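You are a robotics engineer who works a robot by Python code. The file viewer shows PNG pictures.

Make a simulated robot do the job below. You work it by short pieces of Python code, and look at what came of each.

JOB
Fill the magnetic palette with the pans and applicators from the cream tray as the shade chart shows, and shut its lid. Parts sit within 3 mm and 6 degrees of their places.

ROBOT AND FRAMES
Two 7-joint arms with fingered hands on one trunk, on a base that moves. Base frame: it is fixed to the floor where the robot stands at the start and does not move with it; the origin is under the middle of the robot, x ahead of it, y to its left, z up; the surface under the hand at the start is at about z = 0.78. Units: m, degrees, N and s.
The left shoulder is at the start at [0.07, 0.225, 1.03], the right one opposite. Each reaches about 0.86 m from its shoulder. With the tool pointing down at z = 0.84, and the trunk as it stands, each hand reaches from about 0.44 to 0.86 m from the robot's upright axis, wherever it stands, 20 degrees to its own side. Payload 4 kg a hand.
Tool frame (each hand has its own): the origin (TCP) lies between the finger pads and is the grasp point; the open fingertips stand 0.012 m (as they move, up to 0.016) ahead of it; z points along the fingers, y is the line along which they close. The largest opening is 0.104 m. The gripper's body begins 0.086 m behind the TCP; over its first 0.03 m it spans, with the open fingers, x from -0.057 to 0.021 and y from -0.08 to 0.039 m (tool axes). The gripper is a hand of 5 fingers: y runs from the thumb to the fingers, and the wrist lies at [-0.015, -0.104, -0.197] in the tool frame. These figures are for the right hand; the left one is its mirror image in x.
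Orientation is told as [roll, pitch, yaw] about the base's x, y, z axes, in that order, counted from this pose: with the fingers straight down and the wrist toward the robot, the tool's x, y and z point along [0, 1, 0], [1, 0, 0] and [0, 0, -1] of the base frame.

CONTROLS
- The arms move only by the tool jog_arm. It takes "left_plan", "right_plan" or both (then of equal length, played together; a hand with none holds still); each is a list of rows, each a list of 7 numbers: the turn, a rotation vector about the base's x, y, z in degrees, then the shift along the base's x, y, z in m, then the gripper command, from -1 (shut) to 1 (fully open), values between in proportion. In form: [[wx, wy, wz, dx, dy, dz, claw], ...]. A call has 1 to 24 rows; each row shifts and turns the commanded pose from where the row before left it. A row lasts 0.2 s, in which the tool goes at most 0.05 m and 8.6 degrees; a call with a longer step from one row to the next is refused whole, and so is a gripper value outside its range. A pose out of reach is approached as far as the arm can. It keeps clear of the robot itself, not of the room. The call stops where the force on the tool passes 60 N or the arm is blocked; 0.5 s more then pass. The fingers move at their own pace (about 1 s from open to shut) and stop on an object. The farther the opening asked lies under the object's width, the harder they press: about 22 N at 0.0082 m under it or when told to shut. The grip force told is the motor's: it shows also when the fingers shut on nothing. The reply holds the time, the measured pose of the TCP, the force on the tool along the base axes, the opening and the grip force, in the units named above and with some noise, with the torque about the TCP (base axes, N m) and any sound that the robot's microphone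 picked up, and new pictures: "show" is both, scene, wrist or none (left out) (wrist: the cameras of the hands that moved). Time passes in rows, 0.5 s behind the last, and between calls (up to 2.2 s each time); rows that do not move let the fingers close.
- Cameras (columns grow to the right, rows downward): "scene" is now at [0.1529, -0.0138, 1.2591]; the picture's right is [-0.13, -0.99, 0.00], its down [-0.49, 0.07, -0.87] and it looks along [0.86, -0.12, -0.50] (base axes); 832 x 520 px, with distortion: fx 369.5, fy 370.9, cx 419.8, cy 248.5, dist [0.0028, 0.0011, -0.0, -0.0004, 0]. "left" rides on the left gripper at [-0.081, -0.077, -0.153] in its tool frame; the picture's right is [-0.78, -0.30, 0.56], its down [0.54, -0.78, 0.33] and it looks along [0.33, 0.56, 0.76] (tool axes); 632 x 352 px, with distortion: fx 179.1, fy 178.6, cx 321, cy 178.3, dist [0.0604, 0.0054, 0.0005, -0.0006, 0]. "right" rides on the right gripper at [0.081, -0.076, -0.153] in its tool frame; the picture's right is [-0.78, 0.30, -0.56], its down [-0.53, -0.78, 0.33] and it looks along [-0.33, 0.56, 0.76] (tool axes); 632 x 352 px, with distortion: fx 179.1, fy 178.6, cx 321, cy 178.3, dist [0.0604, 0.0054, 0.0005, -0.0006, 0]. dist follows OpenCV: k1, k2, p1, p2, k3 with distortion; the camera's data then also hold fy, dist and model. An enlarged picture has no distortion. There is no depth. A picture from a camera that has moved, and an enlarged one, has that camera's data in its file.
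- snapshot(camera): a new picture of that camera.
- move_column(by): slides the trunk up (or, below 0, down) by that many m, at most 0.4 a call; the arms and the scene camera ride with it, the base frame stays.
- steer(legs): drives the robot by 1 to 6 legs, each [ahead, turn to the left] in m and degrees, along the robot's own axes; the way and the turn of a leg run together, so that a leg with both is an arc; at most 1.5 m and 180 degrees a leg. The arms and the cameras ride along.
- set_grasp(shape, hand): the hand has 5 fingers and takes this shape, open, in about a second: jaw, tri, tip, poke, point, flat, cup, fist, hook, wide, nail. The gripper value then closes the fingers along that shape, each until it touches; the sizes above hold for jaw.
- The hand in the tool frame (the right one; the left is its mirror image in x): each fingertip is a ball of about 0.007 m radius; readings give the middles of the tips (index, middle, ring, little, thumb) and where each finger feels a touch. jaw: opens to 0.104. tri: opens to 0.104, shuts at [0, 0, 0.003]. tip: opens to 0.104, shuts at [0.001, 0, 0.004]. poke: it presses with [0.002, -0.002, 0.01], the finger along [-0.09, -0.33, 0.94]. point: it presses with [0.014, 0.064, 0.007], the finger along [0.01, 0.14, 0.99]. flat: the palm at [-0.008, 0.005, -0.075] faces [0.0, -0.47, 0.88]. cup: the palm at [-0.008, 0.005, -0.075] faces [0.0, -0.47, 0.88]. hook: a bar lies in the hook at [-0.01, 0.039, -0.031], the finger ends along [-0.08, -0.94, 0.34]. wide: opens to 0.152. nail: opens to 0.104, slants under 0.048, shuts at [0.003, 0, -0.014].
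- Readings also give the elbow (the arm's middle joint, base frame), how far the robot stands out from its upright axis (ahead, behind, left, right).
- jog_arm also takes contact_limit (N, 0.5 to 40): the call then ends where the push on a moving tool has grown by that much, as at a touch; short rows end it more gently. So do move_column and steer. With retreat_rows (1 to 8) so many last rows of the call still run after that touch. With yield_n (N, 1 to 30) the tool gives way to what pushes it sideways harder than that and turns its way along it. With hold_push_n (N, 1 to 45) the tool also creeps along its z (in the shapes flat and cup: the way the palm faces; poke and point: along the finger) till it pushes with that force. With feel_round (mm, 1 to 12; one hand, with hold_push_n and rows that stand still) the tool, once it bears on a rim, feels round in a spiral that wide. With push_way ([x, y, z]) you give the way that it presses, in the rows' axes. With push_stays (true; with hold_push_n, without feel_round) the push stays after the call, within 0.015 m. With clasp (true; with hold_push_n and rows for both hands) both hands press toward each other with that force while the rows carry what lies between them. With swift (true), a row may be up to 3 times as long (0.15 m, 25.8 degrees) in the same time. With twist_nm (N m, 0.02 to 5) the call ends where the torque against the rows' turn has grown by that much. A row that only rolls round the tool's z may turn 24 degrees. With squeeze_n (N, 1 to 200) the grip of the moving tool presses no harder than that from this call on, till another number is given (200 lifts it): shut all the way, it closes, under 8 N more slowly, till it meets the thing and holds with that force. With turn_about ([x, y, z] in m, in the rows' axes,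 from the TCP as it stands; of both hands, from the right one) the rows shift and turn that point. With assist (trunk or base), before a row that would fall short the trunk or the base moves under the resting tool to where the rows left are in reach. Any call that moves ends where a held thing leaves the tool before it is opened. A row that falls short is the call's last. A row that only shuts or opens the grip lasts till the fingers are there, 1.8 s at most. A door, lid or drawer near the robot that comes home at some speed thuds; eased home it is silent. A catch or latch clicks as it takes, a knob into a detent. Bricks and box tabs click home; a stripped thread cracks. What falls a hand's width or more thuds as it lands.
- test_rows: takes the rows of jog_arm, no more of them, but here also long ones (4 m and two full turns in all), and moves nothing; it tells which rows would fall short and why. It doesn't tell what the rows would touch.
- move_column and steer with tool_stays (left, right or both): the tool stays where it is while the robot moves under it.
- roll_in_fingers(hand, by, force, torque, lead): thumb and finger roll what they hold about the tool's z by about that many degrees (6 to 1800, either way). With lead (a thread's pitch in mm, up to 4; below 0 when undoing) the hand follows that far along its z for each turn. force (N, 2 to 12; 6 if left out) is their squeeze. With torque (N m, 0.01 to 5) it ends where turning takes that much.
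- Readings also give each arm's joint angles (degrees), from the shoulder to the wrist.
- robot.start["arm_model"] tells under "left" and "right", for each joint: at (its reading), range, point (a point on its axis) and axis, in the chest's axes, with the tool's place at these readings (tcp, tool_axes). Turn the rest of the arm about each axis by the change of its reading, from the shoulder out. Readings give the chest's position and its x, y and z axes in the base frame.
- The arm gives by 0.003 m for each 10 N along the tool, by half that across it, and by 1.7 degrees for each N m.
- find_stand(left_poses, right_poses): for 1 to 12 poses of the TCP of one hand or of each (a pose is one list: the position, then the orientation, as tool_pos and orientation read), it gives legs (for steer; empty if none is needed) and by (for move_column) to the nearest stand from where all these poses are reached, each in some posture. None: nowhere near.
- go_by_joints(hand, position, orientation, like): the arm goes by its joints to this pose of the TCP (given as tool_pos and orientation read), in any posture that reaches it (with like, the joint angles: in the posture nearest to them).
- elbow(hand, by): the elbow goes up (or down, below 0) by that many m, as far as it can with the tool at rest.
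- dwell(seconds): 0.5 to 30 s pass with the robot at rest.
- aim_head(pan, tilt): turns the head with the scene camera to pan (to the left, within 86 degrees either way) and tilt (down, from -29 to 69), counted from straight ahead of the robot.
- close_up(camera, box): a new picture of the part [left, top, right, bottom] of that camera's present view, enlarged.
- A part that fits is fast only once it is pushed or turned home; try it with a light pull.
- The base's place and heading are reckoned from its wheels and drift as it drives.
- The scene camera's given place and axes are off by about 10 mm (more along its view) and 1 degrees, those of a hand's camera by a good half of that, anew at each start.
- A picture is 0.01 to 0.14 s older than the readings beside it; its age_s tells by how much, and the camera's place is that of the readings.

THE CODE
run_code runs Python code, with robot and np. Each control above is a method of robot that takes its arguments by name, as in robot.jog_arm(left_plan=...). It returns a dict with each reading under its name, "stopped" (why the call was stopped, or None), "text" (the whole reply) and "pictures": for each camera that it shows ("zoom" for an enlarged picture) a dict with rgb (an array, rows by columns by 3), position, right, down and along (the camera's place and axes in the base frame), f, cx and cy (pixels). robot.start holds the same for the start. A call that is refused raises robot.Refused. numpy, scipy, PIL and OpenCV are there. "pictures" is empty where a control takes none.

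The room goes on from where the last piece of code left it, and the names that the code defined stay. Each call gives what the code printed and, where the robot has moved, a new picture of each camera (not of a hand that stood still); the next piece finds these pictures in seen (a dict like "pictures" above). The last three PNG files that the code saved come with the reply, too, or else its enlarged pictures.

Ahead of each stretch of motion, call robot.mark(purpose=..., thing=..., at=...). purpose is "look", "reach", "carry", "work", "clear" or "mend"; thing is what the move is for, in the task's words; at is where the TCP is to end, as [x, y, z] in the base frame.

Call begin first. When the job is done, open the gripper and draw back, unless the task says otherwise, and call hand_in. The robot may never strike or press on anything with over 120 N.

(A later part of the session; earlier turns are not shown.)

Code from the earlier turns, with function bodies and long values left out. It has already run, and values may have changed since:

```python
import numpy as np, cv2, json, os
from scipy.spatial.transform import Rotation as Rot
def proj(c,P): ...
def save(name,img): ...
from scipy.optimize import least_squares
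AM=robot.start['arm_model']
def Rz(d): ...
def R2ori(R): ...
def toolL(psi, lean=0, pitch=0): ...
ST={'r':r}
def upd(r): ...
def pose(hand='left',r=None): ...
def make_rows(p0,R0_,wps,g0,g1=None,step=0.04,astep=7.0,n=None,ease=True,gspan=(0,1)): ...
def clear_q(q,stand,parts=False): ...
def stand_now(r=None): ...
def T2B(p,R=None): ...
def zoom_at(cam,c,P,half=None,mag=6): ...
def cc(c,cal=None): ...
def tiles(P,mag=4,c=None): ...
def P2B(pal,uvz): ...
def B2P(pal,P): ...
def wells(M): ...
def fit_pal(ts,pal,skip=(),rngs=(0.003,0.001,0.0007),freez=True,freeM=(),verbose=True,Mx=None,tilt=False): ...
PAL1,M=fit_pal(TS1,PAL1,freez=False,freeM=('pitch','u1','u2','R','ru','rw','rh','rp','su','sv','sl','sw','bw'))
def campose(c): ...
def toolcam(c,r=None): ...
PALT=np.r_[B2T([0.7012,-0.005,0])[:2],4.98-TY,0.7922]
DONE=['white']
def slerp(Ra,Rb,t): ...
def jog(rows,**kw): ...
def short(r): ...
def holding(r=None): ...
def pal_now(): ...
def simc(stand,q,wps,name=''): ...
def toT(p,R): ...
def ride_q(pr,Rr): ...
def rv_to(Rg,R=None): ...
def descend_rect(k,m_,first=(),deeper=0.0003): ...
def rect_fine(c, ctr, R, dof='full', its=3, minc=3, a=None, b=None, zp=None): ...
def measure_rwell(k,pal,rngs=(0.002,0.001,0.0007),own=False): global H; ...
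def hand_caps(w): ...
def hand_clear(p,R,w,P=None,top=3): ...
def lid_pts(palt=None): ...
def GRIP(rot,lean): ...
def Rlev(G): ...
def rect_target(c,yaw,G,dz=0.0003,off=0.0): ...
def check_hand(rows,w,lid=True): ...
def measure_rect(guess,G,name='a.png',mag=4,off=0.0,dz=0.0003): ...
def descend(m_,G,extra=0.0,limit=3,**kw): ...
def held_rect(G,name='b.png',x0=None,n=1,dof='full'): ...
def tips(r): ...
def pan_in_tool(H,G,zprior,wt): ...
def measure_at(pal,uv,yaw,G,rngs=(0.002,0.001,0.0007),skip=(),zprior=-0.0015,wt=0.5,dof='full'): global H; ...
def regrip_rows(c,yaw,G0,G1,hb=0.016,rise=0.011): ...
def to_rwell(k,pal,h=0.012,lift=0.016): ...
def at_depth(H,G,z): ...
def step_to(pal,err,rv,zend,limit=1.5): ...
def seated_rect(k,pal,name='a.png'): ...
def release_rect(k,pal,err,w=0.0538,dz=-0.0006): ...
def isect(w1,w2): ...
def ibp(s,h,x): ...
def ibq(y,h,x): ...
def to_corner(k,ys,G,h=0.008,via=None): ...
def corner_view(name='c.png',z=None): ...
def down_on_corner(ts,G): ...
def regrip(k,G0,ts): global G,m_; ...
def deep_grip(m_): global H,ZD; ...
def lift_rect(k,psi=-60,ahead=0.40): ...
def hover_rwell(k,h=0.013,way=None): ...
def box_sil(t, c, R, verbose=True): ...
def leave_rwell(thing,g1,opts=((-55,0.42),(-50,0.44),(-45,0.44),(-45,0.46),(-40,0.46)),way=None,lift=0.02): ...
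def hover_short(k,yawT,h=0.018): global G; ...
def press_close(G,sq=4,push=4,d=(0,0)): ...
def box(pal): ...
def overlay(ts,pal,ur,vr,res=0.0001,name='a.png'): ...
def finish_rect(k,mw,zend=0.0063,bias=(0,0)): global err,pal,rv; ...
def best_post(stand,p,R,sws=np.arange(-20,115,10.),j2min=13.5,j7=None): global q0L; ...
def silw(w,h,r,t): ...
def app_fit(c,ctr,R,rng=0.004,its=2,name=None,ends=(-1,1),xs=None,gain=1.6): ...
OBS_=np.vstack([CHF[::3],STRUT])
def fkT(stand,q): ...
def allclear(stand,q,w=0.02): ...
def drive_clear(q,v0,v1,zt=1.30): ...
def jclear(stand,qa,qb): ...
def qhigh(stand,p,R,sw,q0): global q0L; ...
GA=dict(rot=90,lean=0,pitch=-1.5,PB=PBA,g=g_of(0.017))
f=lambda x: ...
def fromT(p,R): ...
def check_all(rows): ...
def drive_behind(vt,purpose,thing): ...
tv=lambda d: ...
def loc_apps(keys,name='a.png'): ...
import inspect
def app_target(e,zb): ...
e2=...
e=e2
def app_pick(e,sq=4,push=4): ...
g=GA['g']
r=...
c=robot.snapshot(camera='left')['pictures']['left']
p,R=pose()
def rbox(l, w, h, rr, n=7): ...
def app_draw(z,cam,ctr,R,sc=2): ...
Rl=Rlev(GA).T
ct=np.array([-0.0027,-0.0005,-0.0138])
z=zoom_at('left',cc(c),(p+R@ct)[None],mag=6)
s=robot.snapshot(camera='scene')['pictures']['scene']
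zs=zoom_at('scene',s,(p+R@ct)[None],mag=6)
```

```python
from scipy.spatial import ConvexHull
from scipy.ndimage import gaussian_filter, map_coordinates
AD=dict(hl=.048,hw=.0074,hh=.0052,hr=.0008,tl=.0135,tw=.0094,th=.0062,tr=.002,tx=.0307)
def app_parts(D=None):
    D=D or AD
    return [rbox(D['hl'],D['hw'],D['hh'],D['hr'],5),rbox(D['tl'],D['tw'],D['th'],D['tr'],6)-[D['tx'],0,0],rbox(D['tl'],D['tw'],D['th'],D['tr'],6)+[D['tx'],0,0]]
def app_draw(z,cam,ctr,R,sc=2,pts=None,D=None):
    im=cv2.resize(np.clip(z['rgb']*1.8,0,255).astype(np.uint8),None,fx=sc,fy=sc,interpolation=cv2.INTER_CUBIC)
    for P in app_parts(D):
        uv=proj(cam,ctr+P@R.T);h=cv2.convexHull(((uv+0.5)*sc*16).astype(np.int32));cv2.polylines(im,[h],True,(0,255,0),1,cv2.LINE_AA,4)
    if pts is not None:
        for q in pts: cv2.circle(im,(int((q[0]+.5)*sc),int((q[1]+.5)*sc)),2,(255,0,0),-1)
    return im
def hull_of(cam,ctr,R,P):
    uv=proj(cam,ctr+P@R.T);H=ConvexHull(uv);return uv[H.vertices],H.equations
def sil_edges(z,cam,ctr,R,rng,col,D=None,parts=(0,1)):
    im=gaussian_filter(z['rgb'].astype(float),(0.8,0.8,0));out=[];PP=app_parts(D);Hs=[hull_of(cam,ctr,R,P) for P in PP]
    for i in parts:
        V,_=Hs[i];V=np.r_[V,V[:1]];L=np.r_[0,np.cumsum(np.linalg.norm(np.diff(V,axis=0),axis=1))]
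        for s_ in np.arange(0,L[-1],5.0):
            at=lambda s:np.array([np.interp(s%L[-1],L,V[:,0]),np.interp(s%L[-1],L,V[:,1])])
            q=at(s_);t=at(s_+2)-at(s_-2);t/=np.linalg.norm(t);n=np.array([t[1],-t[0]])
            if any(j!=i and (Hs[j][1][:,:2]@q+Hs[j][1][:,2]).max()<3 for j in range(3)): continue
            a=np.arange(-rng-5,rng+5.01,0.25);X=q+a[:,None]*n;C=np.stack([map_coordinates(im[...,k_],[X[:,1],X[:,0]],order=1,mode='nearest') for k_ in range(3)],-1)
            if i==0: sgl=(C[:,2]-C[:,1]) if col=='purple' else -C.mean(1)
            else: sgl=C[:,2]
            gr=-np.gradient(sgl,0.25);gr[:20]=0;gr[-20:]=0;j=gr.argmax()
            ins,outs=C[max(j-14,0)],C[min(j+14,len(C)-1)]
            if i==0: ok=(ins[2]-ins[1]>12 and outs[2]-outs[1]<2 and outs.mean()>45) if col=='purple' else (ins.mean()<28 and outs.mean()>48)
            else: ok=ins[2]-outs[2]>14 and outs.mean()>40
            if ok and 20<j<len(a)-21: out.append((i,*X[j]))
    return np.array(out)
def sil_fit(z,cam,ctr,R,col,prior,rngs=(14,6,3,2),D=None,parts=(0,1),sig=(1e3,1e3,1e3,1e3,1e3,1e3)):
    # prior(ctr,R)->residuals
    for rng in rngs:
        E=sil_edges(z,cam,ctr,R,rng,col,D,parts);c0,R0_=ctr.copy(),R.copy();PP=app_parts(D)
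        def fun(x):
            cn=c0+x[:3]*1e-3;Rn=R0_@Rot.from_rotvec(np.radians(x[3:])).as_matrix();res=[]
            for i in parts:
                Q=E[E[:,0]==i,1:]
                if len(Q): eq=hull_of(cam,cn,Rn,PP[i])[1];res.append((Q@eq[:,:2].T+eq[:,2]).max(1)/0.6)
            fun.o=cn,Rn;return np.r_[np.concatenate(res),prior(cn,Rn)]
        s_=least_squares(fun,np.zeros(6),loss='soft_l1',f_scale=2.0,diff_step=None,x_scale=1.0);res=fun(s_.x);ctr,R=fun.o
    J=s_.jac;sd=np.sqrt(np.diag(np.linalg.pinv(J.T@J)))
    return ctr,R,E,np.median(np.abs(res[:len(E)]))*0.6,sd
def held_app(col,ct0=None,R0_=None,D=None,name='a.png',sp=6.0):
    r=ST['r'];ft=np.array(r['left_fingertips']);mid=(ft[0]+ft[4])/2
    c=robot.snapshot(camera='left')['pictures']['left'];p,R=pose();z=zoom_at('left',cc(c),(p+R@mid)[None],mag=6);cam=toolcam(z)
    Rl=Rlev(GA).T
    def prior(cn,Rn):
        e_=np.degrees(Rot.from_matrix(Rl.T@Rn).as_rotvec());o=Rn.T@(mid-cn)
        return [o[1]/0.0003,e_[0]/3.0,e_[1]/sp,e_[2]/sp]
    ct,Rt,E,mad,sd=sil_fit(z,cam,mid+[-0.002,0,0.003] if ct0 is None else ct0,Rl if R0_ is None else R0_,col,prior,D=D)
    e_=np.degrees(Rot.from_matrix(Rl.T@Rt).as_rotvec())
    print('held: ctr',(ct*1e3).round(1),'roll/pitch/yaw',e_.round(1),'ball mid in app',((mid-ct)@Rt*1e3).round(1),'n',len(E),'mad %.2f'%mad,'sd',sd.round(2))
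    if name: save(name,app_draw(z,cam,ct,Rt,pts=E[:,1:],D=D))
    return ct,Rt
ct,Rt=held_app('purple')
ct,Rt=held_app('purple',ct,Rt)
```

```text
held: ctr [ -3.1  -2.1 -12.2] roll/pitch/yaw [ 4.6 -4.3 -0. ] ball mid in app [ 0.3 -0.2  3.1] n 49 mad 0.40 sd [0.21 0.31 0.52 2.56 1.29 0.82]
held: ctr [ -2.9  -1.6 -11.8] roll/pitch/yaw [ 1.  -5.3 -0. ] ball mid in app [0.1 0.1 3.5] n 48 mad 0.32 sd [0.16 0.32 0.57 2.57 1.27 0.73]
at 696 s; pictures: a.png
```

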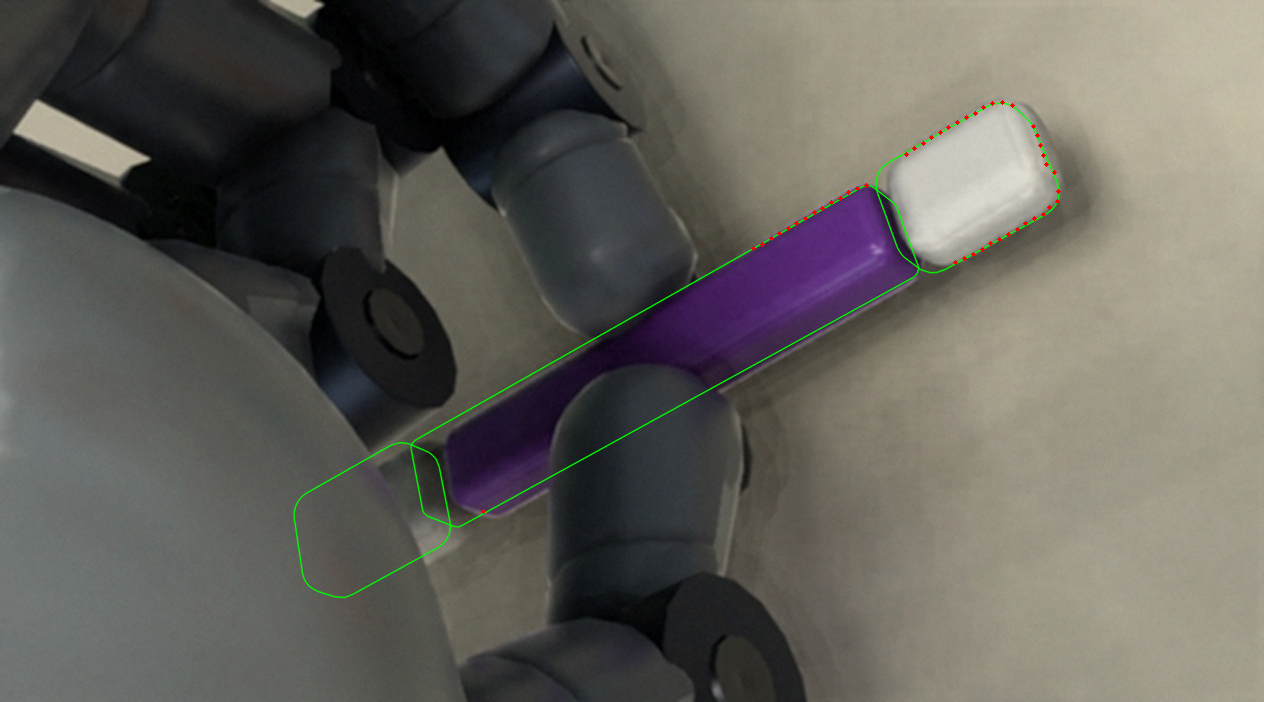

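```python
def sil_edges(z,cam,ctr,R,rng,col,D=None,parts=(0,1)):
    im=gaussian_filter(z['rgb'].astype(float),(0.8,0.8,0));out=[];PP=app_parts(D);Hs=[hull_of(cam,ctr,R,P) for P in PP]
    for i in parts:
        V,_=Hs[i];V=np.r_[V,V[:1]];L=np.r_[0,np.cumsum(np.linalg.norm(np.diff(V,axis=0),axis=1))]
        for s_ in np.arange(0,L[-1],4.0):
            at=lambda s:np.array([np.interp(s%L[-1],L,V[:,0]),np.interp(s%L[-1],L,V[:,1])])
            q=at(s_);t=at(s_+2)-at(s_-2);t/=np.linalg.norm(t);n=np.array([t[1],-t[0]])
            j=1 if i==0 else 0
            if (Hs[j][1][:,:2]@q+Hs[j][1][:,2]).max()<(3 if i==0 else 8): continue
            a=np.arange(-rng-5,rng+5.01,0.25);X=q+a[:,None]*n;C=np.stack([map_coordinates(im[...,k_],[X[:,1],X[:,0]],order=1,mode='nearest') for k_ in range(3)],-1)
            if i==0: sgl=(C[:,2]-C[:,1]) if col=='purple' else -C.mean(1)
            else: sgl=C[:,2]
            gr=-np.gradient(sgl,0.25);gr[:20]=0;gr[-20:]=0;j=gr.argmax()
            ins,outs=C[max(j-14,0)],C[min(j+14,len(C)-1)]
            if i==0: ok=(ins[2]-ins[1]>8 and outs[2]-outs[1]<3 and outs[0]-outs[2]>-0.5) if col=='purple' else (ins.mean()<22 and outs.mean()>ins.mean()+12 and outs[0]-outs[2]>0)
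            else: ok=ins[2]-outs[2]>14 and outs.mean()>40
            if ok and 20<j<len(a)-21: out.append((i,*X[j]))
    return np.array(out)
def held_app(col,ct0=None,R0_=None,D=None,name='a.png',sp=10.0,rngs=(18,12,6,3,2)):
    r=ST['r'];ft=np.array(r['left_fingertips']);mid=(ft[0]+ft[4])/2
    c=robot.snapshot(camera='left')['pictures']['left'];p,R=pose();z=zoom_at('left',cc(c),(p+R@mid)[None],mag=6);cam=toolcam(z)
    Rl=Rlev(GA).T
    def prior(cn,Rn):
        e_=np.degrees(Rot.from_matrix(Rl.T@Rn).as_rotvec());o=Rn.T@(mid-cn)
        return [o[1]/0.0002,e_[0]/3.0,e_[1]/sp,e_[2]/sp]
    ct,Rt,E,mad,sd=sil_fit(z,cam,mid+[-0.002,0,0.003] if ct0 is None else ct0,Rl if R0_ is None else R0_,col,prior,D=D,rngs=rngs)
    e_=np.degrees(Rot.from_matrix(Rl.T@Rt).as_rotvec())
    print('held: ctr',(ct*1e3).round(1),'roll/pitch/yaw',e_.round(1),'ball mid in app',((mid-ct)@Rt*1e3).round(1),'n',len(E),'mad %.2f'%mad,'sd',sd.round(2))
    if name: save(name,app_draw(z,cam,ct,Rt,pts=E[:,1:],D=D))
    return ct,Rt
ct,Rt=held_app('purple')
ct,Rt=held_app('purple',ct,Rt)
```

```text
held: ctr [ -4.1  -2.1 -11.6] roll/pitch/yaw [ 1.3  2.5 -3.6] ball mid in app [ 0.9 -0.3  3.7] n 137 mad 0.72 sd [0.15 0.17 0.29 1.39 0.26 0.16]
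held: ctr [ -4.2  -2.2 -11.6] roll/pitch/yaw [ 4.1  2.6 -3.7] ball mid in app [ 0.9 -0.2  3.7] n 139 mad 0.68 sd [0.14 0.15 0.27 1.31 0.24 0.16]
at 696 s; pictures: a.png
```

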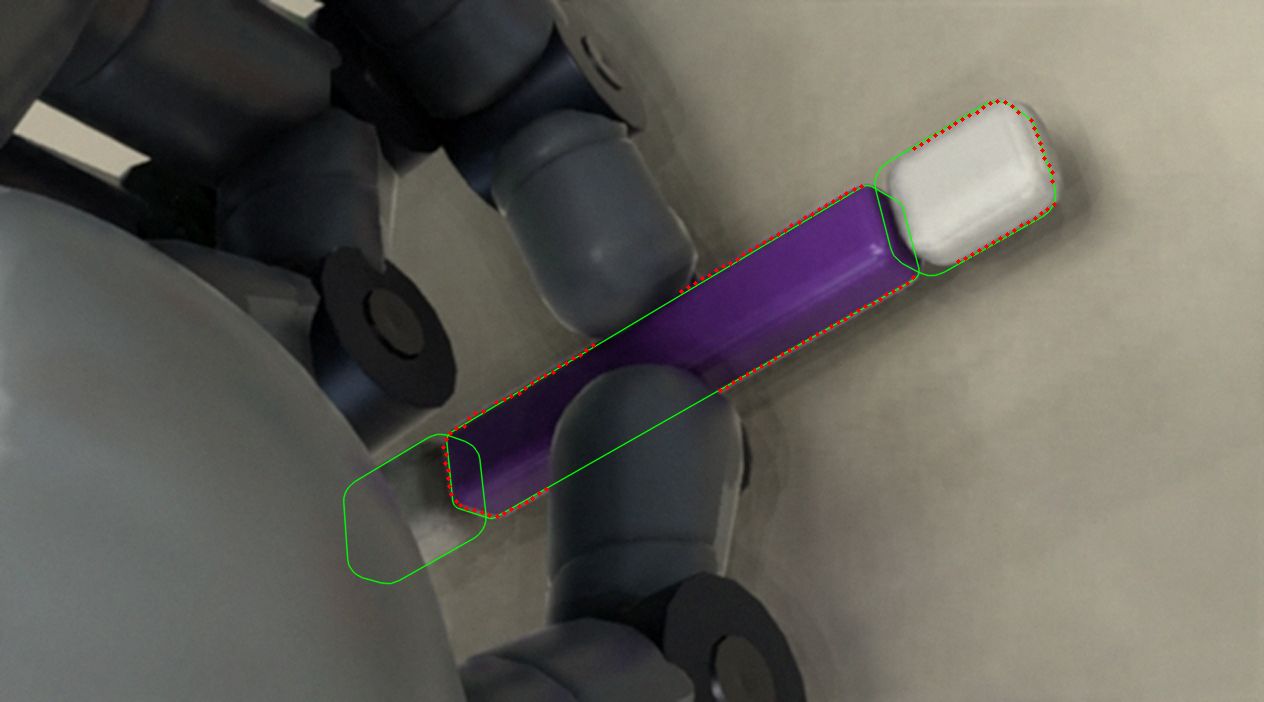

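```python
def held_n(col,ct,Rt,n=3):
    o=[held_app(col,ct,Rt,name=None,rngs=(5,3,2)) for i in range(n)]
    return np.mean([x[0] for x in o],0),Rot.from_matrix([x[1] for x in o]).mean().as_matrix()
c=robot.snapshot(camera='left')['pictures']['left'];p,R=pose();z1=zoom_at('left',cc(c),(p+R@ct)[None],mag=6)
BOXH=None
def hz():
    return robot.close_up(camera='left',box=[262,178,367,237])['pictures']['zoom']
z1=hz()
r=upd(robot.dwell(seconds=3));short(r);tips(r)
z2=hz()
def shiftof(a,b,win):
    x0,y0,x1,y1=win;A=a['rgb'][y0:y1,x0:x1].astype(np.float32);B=b['rgb'][y0:y1,x0:x1].astype(np.float32)
    A=A[...,2]-A[...,1];B=B[...,2]-B[...,1]
    w=np.eye(2,3,dtype=np.float32);_,w=cv2.findTransformECC(A,B,w,cv2.MOTION_EUCLIDEAN,(3,100,1e-6),None,5);m=np.array([(x1-x0)/2,(y1-y0)/2,1]);return (w@m-m[:2]).round(2),np.degrees(w[1,0]).round(2)
print(shiftof(z1,z2,(150,40,560,320)))
save('a.png',np.vstack([z1['rgb'],z2['rgb']]))
ct2,Rt2=held_n('purple',ct,Rt,2)
```

```text
t 698.5 stop: None p [0.6727, -0.7085, 0.7907] [-0.2, -1.3, -79.3] F [-0.9, 0.0, -0.6] w 0.0054 q [-11.1, 82.5, -45.2, 93.5, 151.4, 10.3, -65.9] 
  tips [-0.0035, 0.008, -0.0141] [-0.0027, -0.0112, -0.0164] ff 4.5 touch [[-0.0031, 0.0027, -0.0121], None, None, None, [-0.0017, -0.0048, -0.0143]]
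(array([-0.06,  0.01]), np.float32(-0.04))
held: ctr [ -4.1  -2.1 -11.5] roll/pitch/yaw [ 3.7  2.4 -3.6] ball mid in app [ 0.9 -0.1  3.8] n 143 mad 0.71 sd [0.13 0.15 0.26 1.28 0.23 0.15]
held: ctr [ -4.1  -2.1 -11.6] roll/pitch/yaw [ 2.9  2.5 -3.6] ball mid in app [ 0.9 -0.2  3.7] n 140 mad 0.68 sd [0.14 0.15 0.27 1.37 0.25 0.16]
at 699 s; pictures: scene, a.png
```

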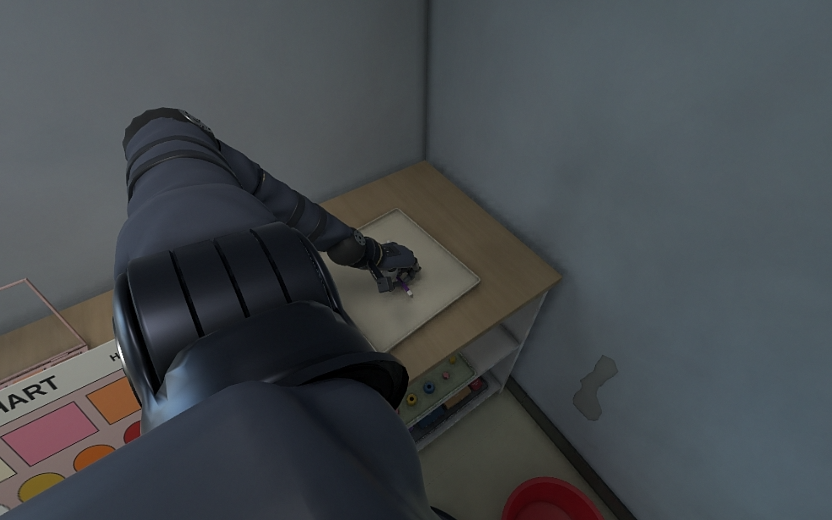

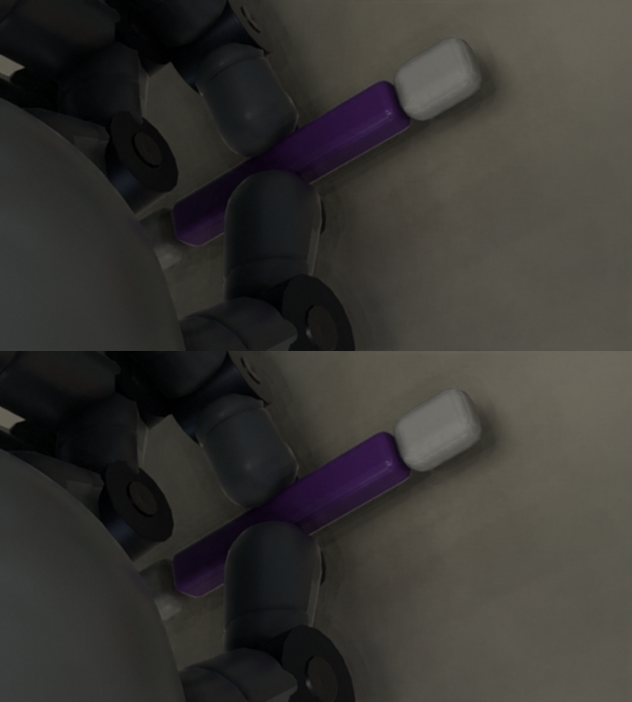

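```python
st=stand_now();print(np.round(st,3))
p,R=pose();pt,Rt_=toT(p,R)
RIDE=fromT([0.655,st[1]-0.18,0.85],toolL(-179.9,0,-1.5))
w1=fromT([0.56,-0.80,0.83],toolL(-100,0,-1.5))
w2=fromT([0.635,-0.72,0.85],toolL(-145,0,-1.5))
rows=make_rows(p,R,[w1,w2,RIDE],-1,step=0.03,astep=6.5)
m,q=check_all(rows);print(robot.test_rows(left_plan=rows)['text'][:200])
print('drive',f(drive_clear(q,st[1],0.06)),f(drive_clear(q,st[1],0.15)))
for v in (0.03,0.06,0.08,0.1):
    s_=[0.026,v,-90,1.30];p0,R0_=fkT(s_,q)
    tgT=P2B(PALT,[-0.0634,-0.0543,0.0])+[0,0,-0.014]
    print(v,p0.round(3),tgT.round(3),f(allclear(s_,q)),end=' ')
    qq=simc(s_,q,[(tgT+[0,0,0.02],toolL(-180,0,-1.5)),(tgT,toolL(-180,0,-1.5))]);print('     ',f(allclear(s_,qq)))
```

```text
[  0.026  -0.457 -89.753   1.301]
  rows 16 arm/hand-chart/lid/height [ 54. 132. 351.  25.] sw 103 [ -37.   68.   16.   56.  114.  -90. -141.]
every row is in reach
left fingertips at the last pose, as now bent (base frame): [[0.751, -0.516, 0.864], [0.765, -0.527, 0.907], [0.77, -0.542, 0.914], [0.773, -0.554, 0.919], [0.77, -0.514, 0.866]]
drive [79. 59. 71. 69.] [79. 59. 71. 69.]
0.03 [ 0.651 -0.151  0.849] [ 0.633 -0.118  0.778] [83. 59. 71. 69.]                        [ 84.  41. 127. 172.  93. 164.] sw 103 err 0 n4 [ -29.   61.    7.   50.  109.  -86. -147.]
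      [41. 17. 49. -2.]
0.06 [ 0.651 -0.121  0.849] [ 0.633 -0.118  0.778] [90. 59. 71. 69.]                        [ 84.  41. 127. 175.  94. 165.] sw 99 err 0 n3 [ -21.   61.    2.   47.  108.  -87. -145.]
      [41. 17. 49. -2.]
0.08 [ 0.651 -0.101  0.849] [ 0.633 -0.118  0.778] [97. 59. 71. 69.]                        [ 83.  40. 127. 177.  93. 164.] sw 96 err 0 n3 [ -15.   61.   -1.   44.  106.  -88. -144.]
      [40. 17. 49. -2.]
0.1 [ 0.651 -0.081  0.849] [ 0.633 -0.118  0.778] [106.  60.  71.  69.]                        [ 82.  39. 125. 175.  92. 163.] sw 92 err 0 n4 [  -9.   60.   -4.   41.  104.  -90. -144.]
      [39. 17. 49. -2.]
at 699 s; pictures: scene
```

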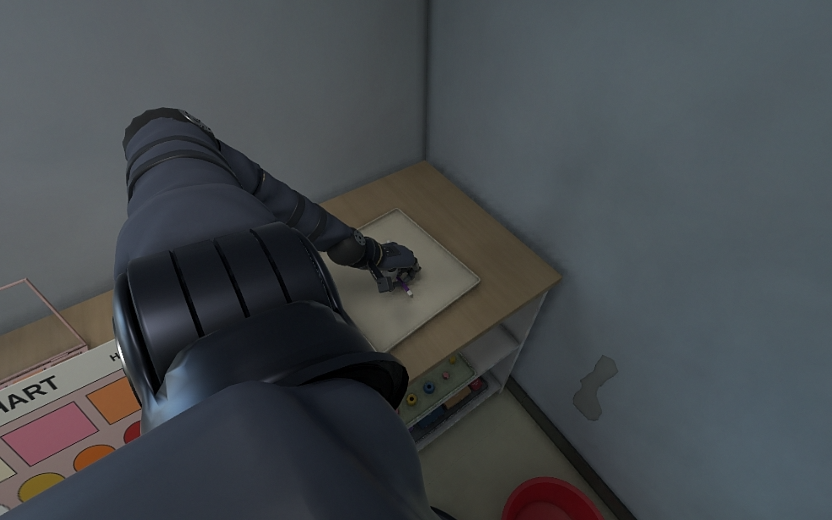

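```python
slotT=P2B(PALT,[-0.0634,-0.0543,0.0])
robot.mark(purpose='carry',thing='purple applicator',at=(T2B(slotT)+[0,0,-0.014]).tolist())
r=jog(rows);short(r);tips(r)
print(clear_q(r['left_joint angles'],stand_now())[:2],f(allclear(stand_now(),r['left_joint angles'])))
z3=hz();print(shiftof(z2,z3,(150,40,560,320)))
print('drive',f(drive_clear(r['left_joint angles'],st[1],0.04)))
save('a.png',z3['rgb'])
```

```text
t 702.8 stop: None p [0.7591, -0.5175, 0.8503] [0.0, -1.6, -171.1] F [1.0, 0.8, 0.0] w 0.0046 q [-29.5, 84.9, -25.9, 55.3, -30.5, 76.9, 26.8] 
  tips [-0.0037, 0.0071, -0.0143] [-0.0033, -0.0105, -0.0149] ff 4.6 touch [[-0.0038, 0.0031, -0.0134], None, None, None, [-0.0029, -0.0044, -0.014]]
(np.float64(0.1436197399300448), np.float64(141.0294099899485)) [144. 167. 350.  69.]
(array([1.17, 0.66]), np.float32(0.67))
drive [119.  59.  70.  69.]
at 703 s; pictures: scene, left, a.png
```

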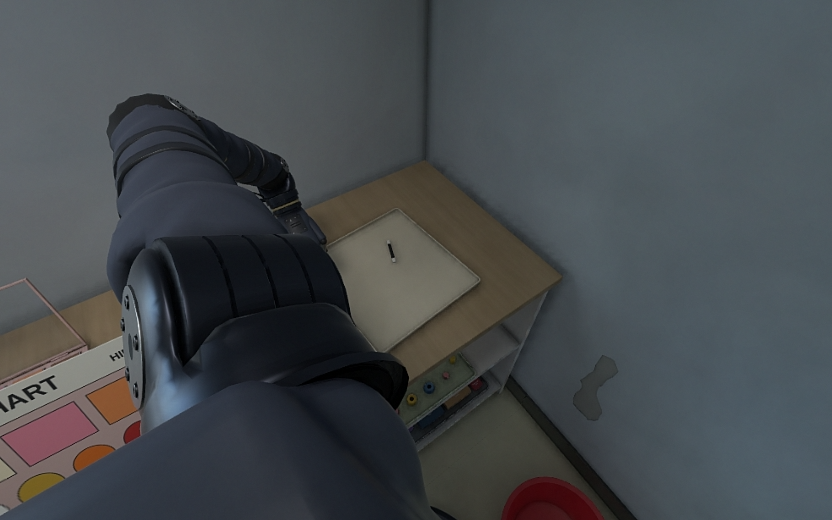

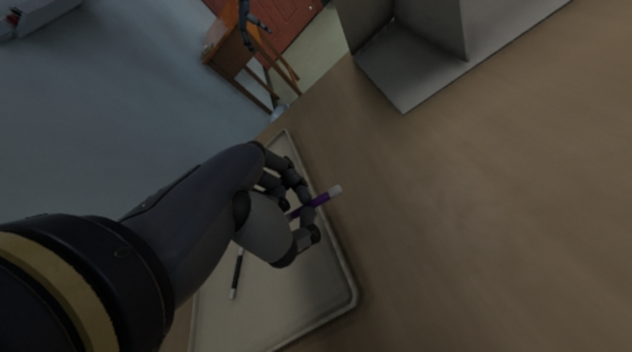

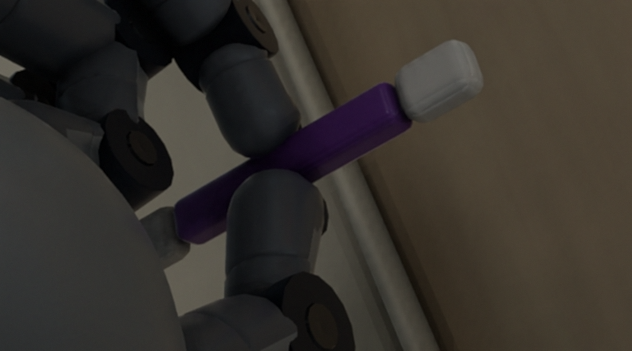

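```python
ct,Rt=held_n('purple',ct,Rt,2)
q=np.array(r['left_joint angles'])
for v in (0.03,0.06,0.08,0.1):
    s_=[0.026,v,-90,1.30];p0,R0_=fkT(s_,q)
    tgT=P2B(PALT,[-0.0634,-0.0543,0.0])+[0,0,-0.014]
    print(v,p0.round(3),tgT.round(3),f(allclear(s_,q)),end=' ')
    qq=simc(s_,q,[(tgT+[0,0,0.02],toolL(-180,0,-1.5)),(tgT,toolL(-180,0,-1.5))]);print('     ',f(allclear(s_,qq)),hand_clear(*fkT(s_,qq),0.01,OBS_)[1])
print(AM['left']['range'])
r=drive_behind(0.04,'carry','purple applicator');short(r);tips(r)
z4=hz();print(shiftof(z3,z4,(150,40,560,320)))
```

```text
held: ctr [ -5.5  -3.1 -13. ] roll/pitch/yaw [ 3.   2.9 -4.7] ball mid in app [ 2.  -1.1  1.8] n 130 mad 0.47 sd [0.15 0.18 0.31 1.37 0.25 0.17]
held: ctr [ -5.5  -3.  -12.9] roll/pitch/yaw [ 4.   2.8 -4.8] ball mid in app [ 2.  -1.   1.9] n 134 mad 0.41 sd [0.16 0.18 0.31 1.15 0.25 0.18]
0.03 [ 0.652 -0.151  0.849] [ 0.633 -0.118  0.778] [120.  59.  70.  69.]                        [110.  66. 127. 173.  93. 165.] sw 136 err 0 n4 [-23.  74. -29.  50. -39.  75.  25.]
      [66. 17. 49. -2.] idx2 19 idx1 21 idx0 27
0.06 [ 0.652 -0.121  0.849] [ 0.633 -0.118  0.778] [119.  60.  70.  69.]                        [103.  60. 128. 175.  94. 165.] sw 126 err 0 n3 [-15.  71. -29.  47. -46.  78.  29.]
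      [60. 17. 49. -2.] idx2 19 idx1 21 idx0 27
0.08 [ 0.652 -0.101  0.849] [ 0.633 -0.118  0.778] [121.  60.  70.  69.]                        [ 99.  55. 127. 177.  94. 165.] sw 120 err 0 n3 [ -9.  69. -29.  44. -51.  80.  31.]
      [55. 17. 49. -2.] idx2 19 idx1 21 idx0 27
0.1 [ 0.652 -0.081  0.849] [ 0.633 -0.118  0.778] [124.  60.  70.  69.]                        [ 94.  51. 126. 175.  92. 163.] sw 114 err 0 n4 [ -4.  67. -30.  41. -55.  82.  33.]
      [51. 17. 49. -2.] idx2 19 idx1 21 idx0 27
[[-66.0, 170.0], [-23.0, 147.0], [-147.0, 147.0], [2.0, 144.0], [-164.0, 164.0], [-115.0, 115.0], [-172.0, 172.0]]
  drive clearances [119.  59.  70.  69.]
drive from [  0.026  -0.457 -89.753] leg -0.497 -0.4 clear 95
  t 705.9 None stand [  0.027   0.036 -90.053   1.3  ] w 0.0046 
  t 705.9 stop: None p [0.679, -0.0354, 0.8485] [0.0, -1.6, -171.3] F [-0.2, 0.0, -0.1] w 0.0046 q [-29.5, 84.9, -25.8, 55.3, -30.6, 76.9, 27.0] 
  tips [-0.0037, 0.0071, -0.0143] [-0.0033, -0.0105, -0.0149] ff 5.3 touch [[-0.0043, 0.003, -0.0132], None, None, None, [-0.003, -0.0055, -0.0138]]
(array([-1.87,  1.1 ]), np.float32(0.21))
at 706 s; pictures: scene, right, left, 1657_zoom.png, 1659_zoom.png, 1661_zoom.png
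```

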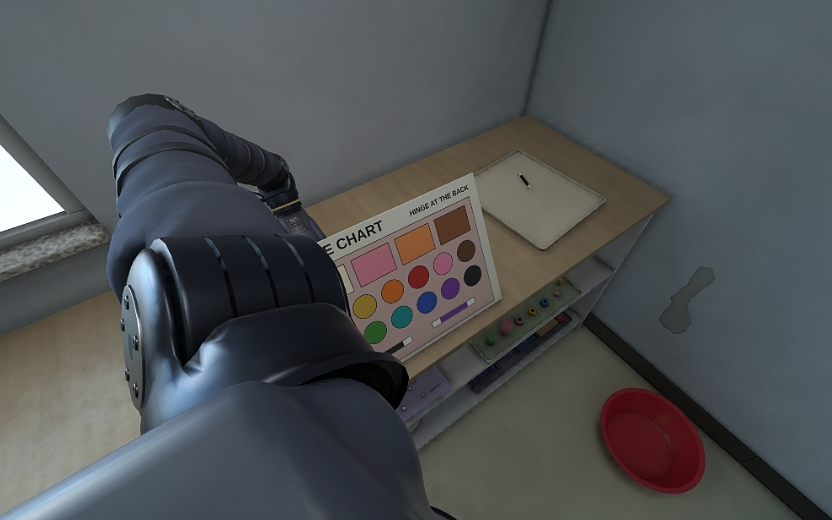

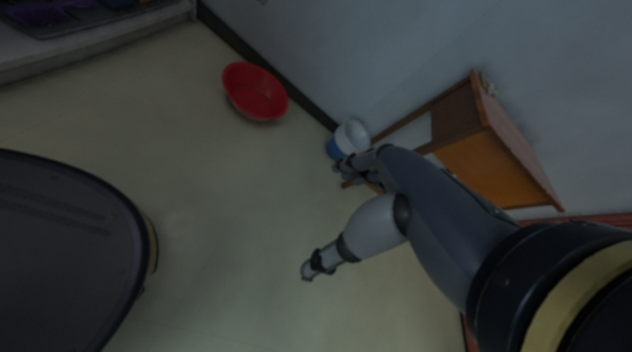

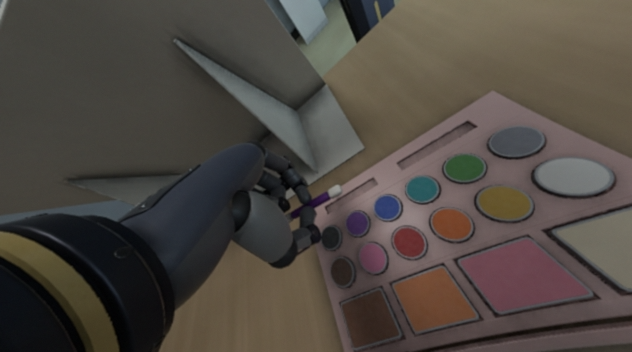

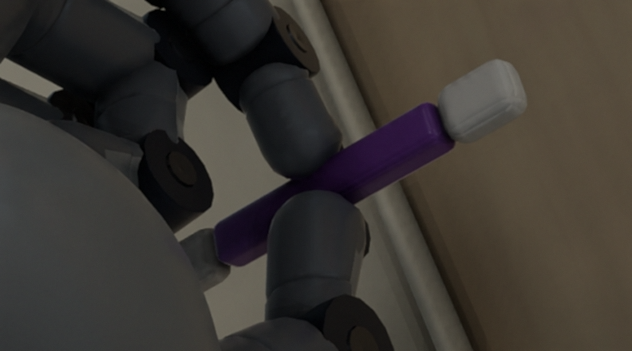

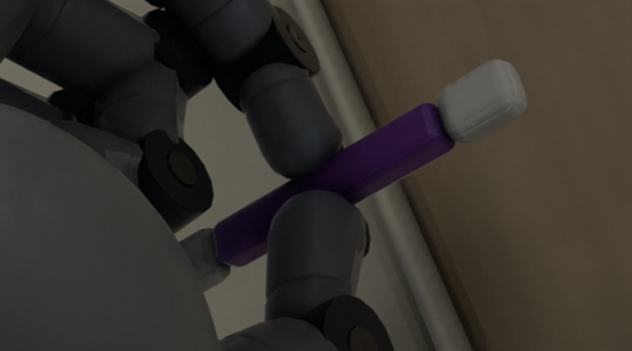

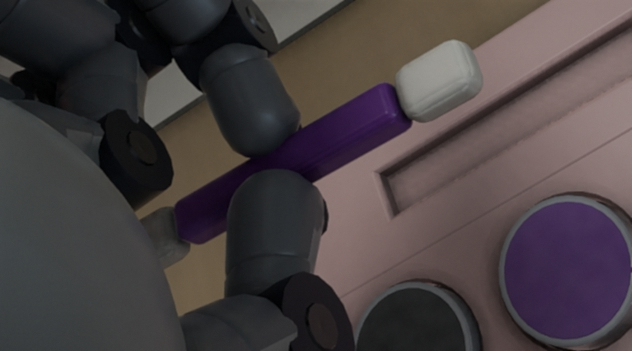

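```python
def held_app(col,ct0=None,R0_=None,D=None,name='a.png',sp=10.0,rngs=(18,12,6,3,2),verbose=True):
    r=ST['r'];ft=np.array(r['left_fingertips']);mid=(ft[0]+ft[4])/2
    c=robot.snapshot(camera='left')['pictures']['left'];p,R=pose();z=zoom_at('left',cc(c),(p+R@mid)[None],mag=6);cam=toolcam(z)
    Rl=Rlev(GA).T
    def prior(cn,Rn):
        e_=np.degrees(Rot.from_matrix(Rl.T@Rn).as_rotvec());o=Rn.T@(mid-cn)
        return [o[1]/0.00002,e_[0]/1.5,e_[1]/sp,e_[2]/sp]
    ct,Rt,E,mad,sd=sil_fit(z,cam,mid+[-0.002,0,0.003] if ct0 is None else ct0,Rl if R0_ is None else R0_,col,prior,D=D,rngs=rngs)
    e_=np.degrees(Rot.from_matrix(Rl.T@Rt).as_rotvec())
    if verbose: print('held: ctr',(ct*1e3).round(1),'roll/pitch/yaw',e_.round(1),'ball mid in app',((mid-ct)@Rt*1e3).round(1),'n',len(E),'mad %.2f'%mad,'sd',sd.round(2))
    if name: save(name,app_draw(z,cam,ct,Rt,pts=E[:,1:],D=D))
    return ct,Rt
ct,Rt=held_app('purple',ct,Rt,name='b.png',rngs=(5,3,2))
pal=pal_now();print(pal.round(4),DONE)
ts=tiles(box(pal));print(len(ts))
pal,_=fit_pal(ts,pal,skip=DONE,rngs=(0.006,0.003,0.001,0.0007))
overlay(ts,pal,(-0.095,0.095),(-0.135,0.135),res=0.0002)
print(M)
```

```text
held: ctr [ -4.5  -2.  -11.1] roll/pitch/yaw [ 1.5  1.9 -4. ] ball mid in app [ 0.9 -0.   3.5] n 121 mad 0.55 sd [0.07 0.07 0.14 1.16 0.2  0.13]
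[0.71   0.054  8.7844 0.7924] ['white', 'gold', 'orange', 'red', 'pink', 'brown', 'grey', 'green', 'teal', 'blue', 'purple', 'black', 'creamR', 'pinkR', 'orangeR', 'brownR']
12
pal [0.7111 0.0511 9.3847 0.7931] n 103 inl 85 mad mm 0.075
{'pitch': np.float64(0.039447524918283815), 'u1': np.float64(0.012604674006143608), 'u2': np.float64(-0.026860516846050692), 'R': np.float64(0.01540996515699458), 'ru': np.float64(0.05595938062706605), 'rw': np.float64(0.02535673570026798), 'rh': np.float64(0.018515073653382938), 'rp': np.float64(0.05916963044779055), 'su': -0.0634, 'sv': 0.05428, 'sl': 0.03846, 'sw': 0.00593, 'bw': 0.12543, 'bf': -0.0829, 'bb': 0.083}
at 706 s; pictures: b.png, a.png
```

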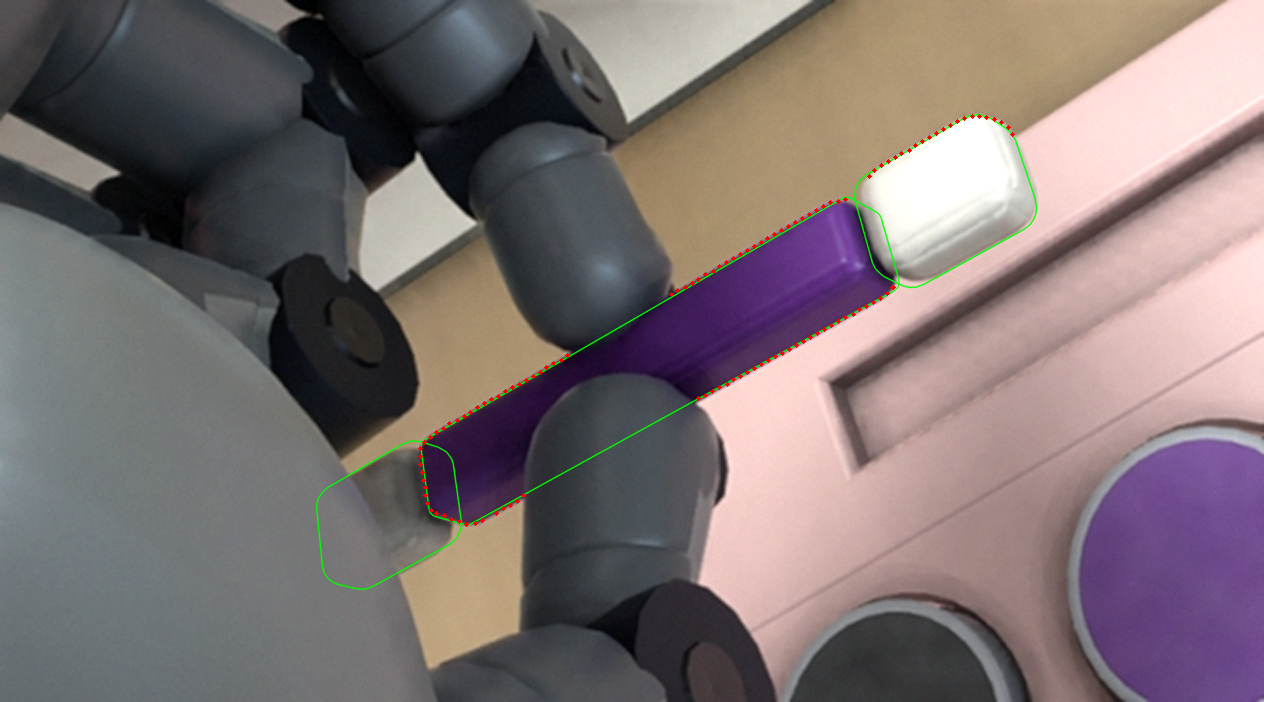

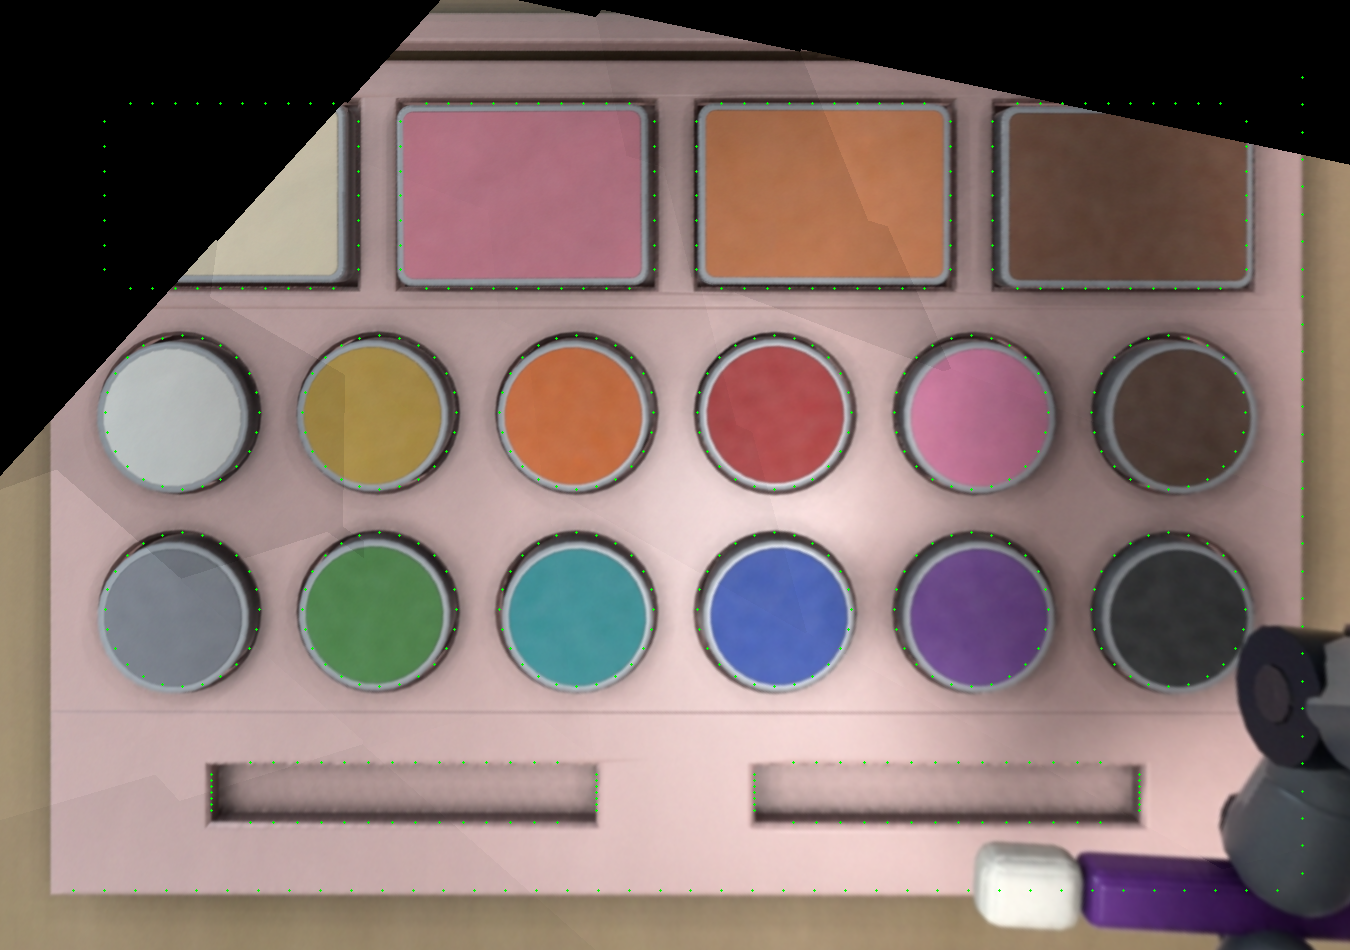

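```python
def slot_pose(pal,k,ct,Rt,h):
    # tool pose that puts the held applicator's centre h over the palette top, along the slot
    Rl=Rlev(GA);x=Rl@Rt[:,0];dy=np.degrees(np.arctan2(x[1],x[0]))
    Rg=Rz(pal[2]-90-dy)@Rl;return P2B(pal,[*wells(M)[k],h])-Rg@ct,Rg
def app_in_pal(pal,k,ct,Rt):
    c=robot.snapshot(camera='left')['pictures']['left'];p,R=campose(cc(c))
    o=B2P(pal,p+R@ct)-np.r_[wells(M)[k],0];ax=(R@Rt[:,0])@Rz(pal[2]-90)
    return o,np.degrees(np.arctan2(ax[1],ax[0])),np.degrees(np.arcsin(ax[2]))
k='purpleA';tg,Rg=slot_pose(pal,k,ct,Rt,0.011)
p,R=pose();mid=p*0.25+tg*0.75;mid[2]=tg[2]+0.025
rows=make_rows(p,R,[(mid,slerp(R,Rg,0.9)),(tg,Rg)],-1,step=0.025)
m,q=check_all(rows);print(R2ori(Rg),toT(tg,Rg)[0]);assert m[0]>0.04 and m[1]>0.015
robot.mark(purpose='carry',thing='purple applicator',at=slot_pose(pal,k,ct,Rt,-0.001)[0].tolist())
r=jog(rows);short(r);tips(r)
ct,Rt=held_app('purple',ct,Rt,name='b.png',rngs=(5,3,2))
ts=tiles(box(pal));pal,_=fit_pal(ts,pal,skip=DONE+[k])
overlay(ts,pal,(-0.095,-0.03),(-0.11,0.03),res=0.0001)
print(app_in_pal(pal,k,ct,Rt))
```

```text
rows 4 arm/hand-chart/lid/height [80. 22. 53. 14.] sw 138 [-27.  77. -28.  53. -34.  72.  28.]
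[   0.       -1.5    -166.6512] [ 0.6326 -0.126   0.7931]
  t 707.0 stop: None p [0.6572, -0.0169, 0.794] [-0.2, -1.7, -166.6] F [-0.8, 0.1, -0.8] w 0.0046 q [-26.0, 76.8, -28.0, 52.8, -33.8, 72.6, 28.2] 
  tips [-0.0037, 0.0071, -0.0143] [-0.0033, -0.0105, -0.0149] ff 5.0 touch [[-0.0045, 0.0029, -0.0122], None, None, None, [-0.0035, -0.0047, -0.0139]]
held: ctr [ -4.2  -2.1 -11.3] roll/pitch/yaw [ 3.6  3.1 -4.8] ball mid in app [ 0.5 -0.   3.4] n 120 mad 0.51 sd [0.07 0.07 0.13 1.26 0.15 0.11]
pal [0.7108 0.0518 9.1132 0.7926] n 69 inl 53 mad mm 0.115
(array([0.0084, 0.0074, 0.0122]), np.float64(-0.48350650013206264), np.float64(-3.984356259914628))
at 707 s; pictures: scene, left, b.png, a.png
```

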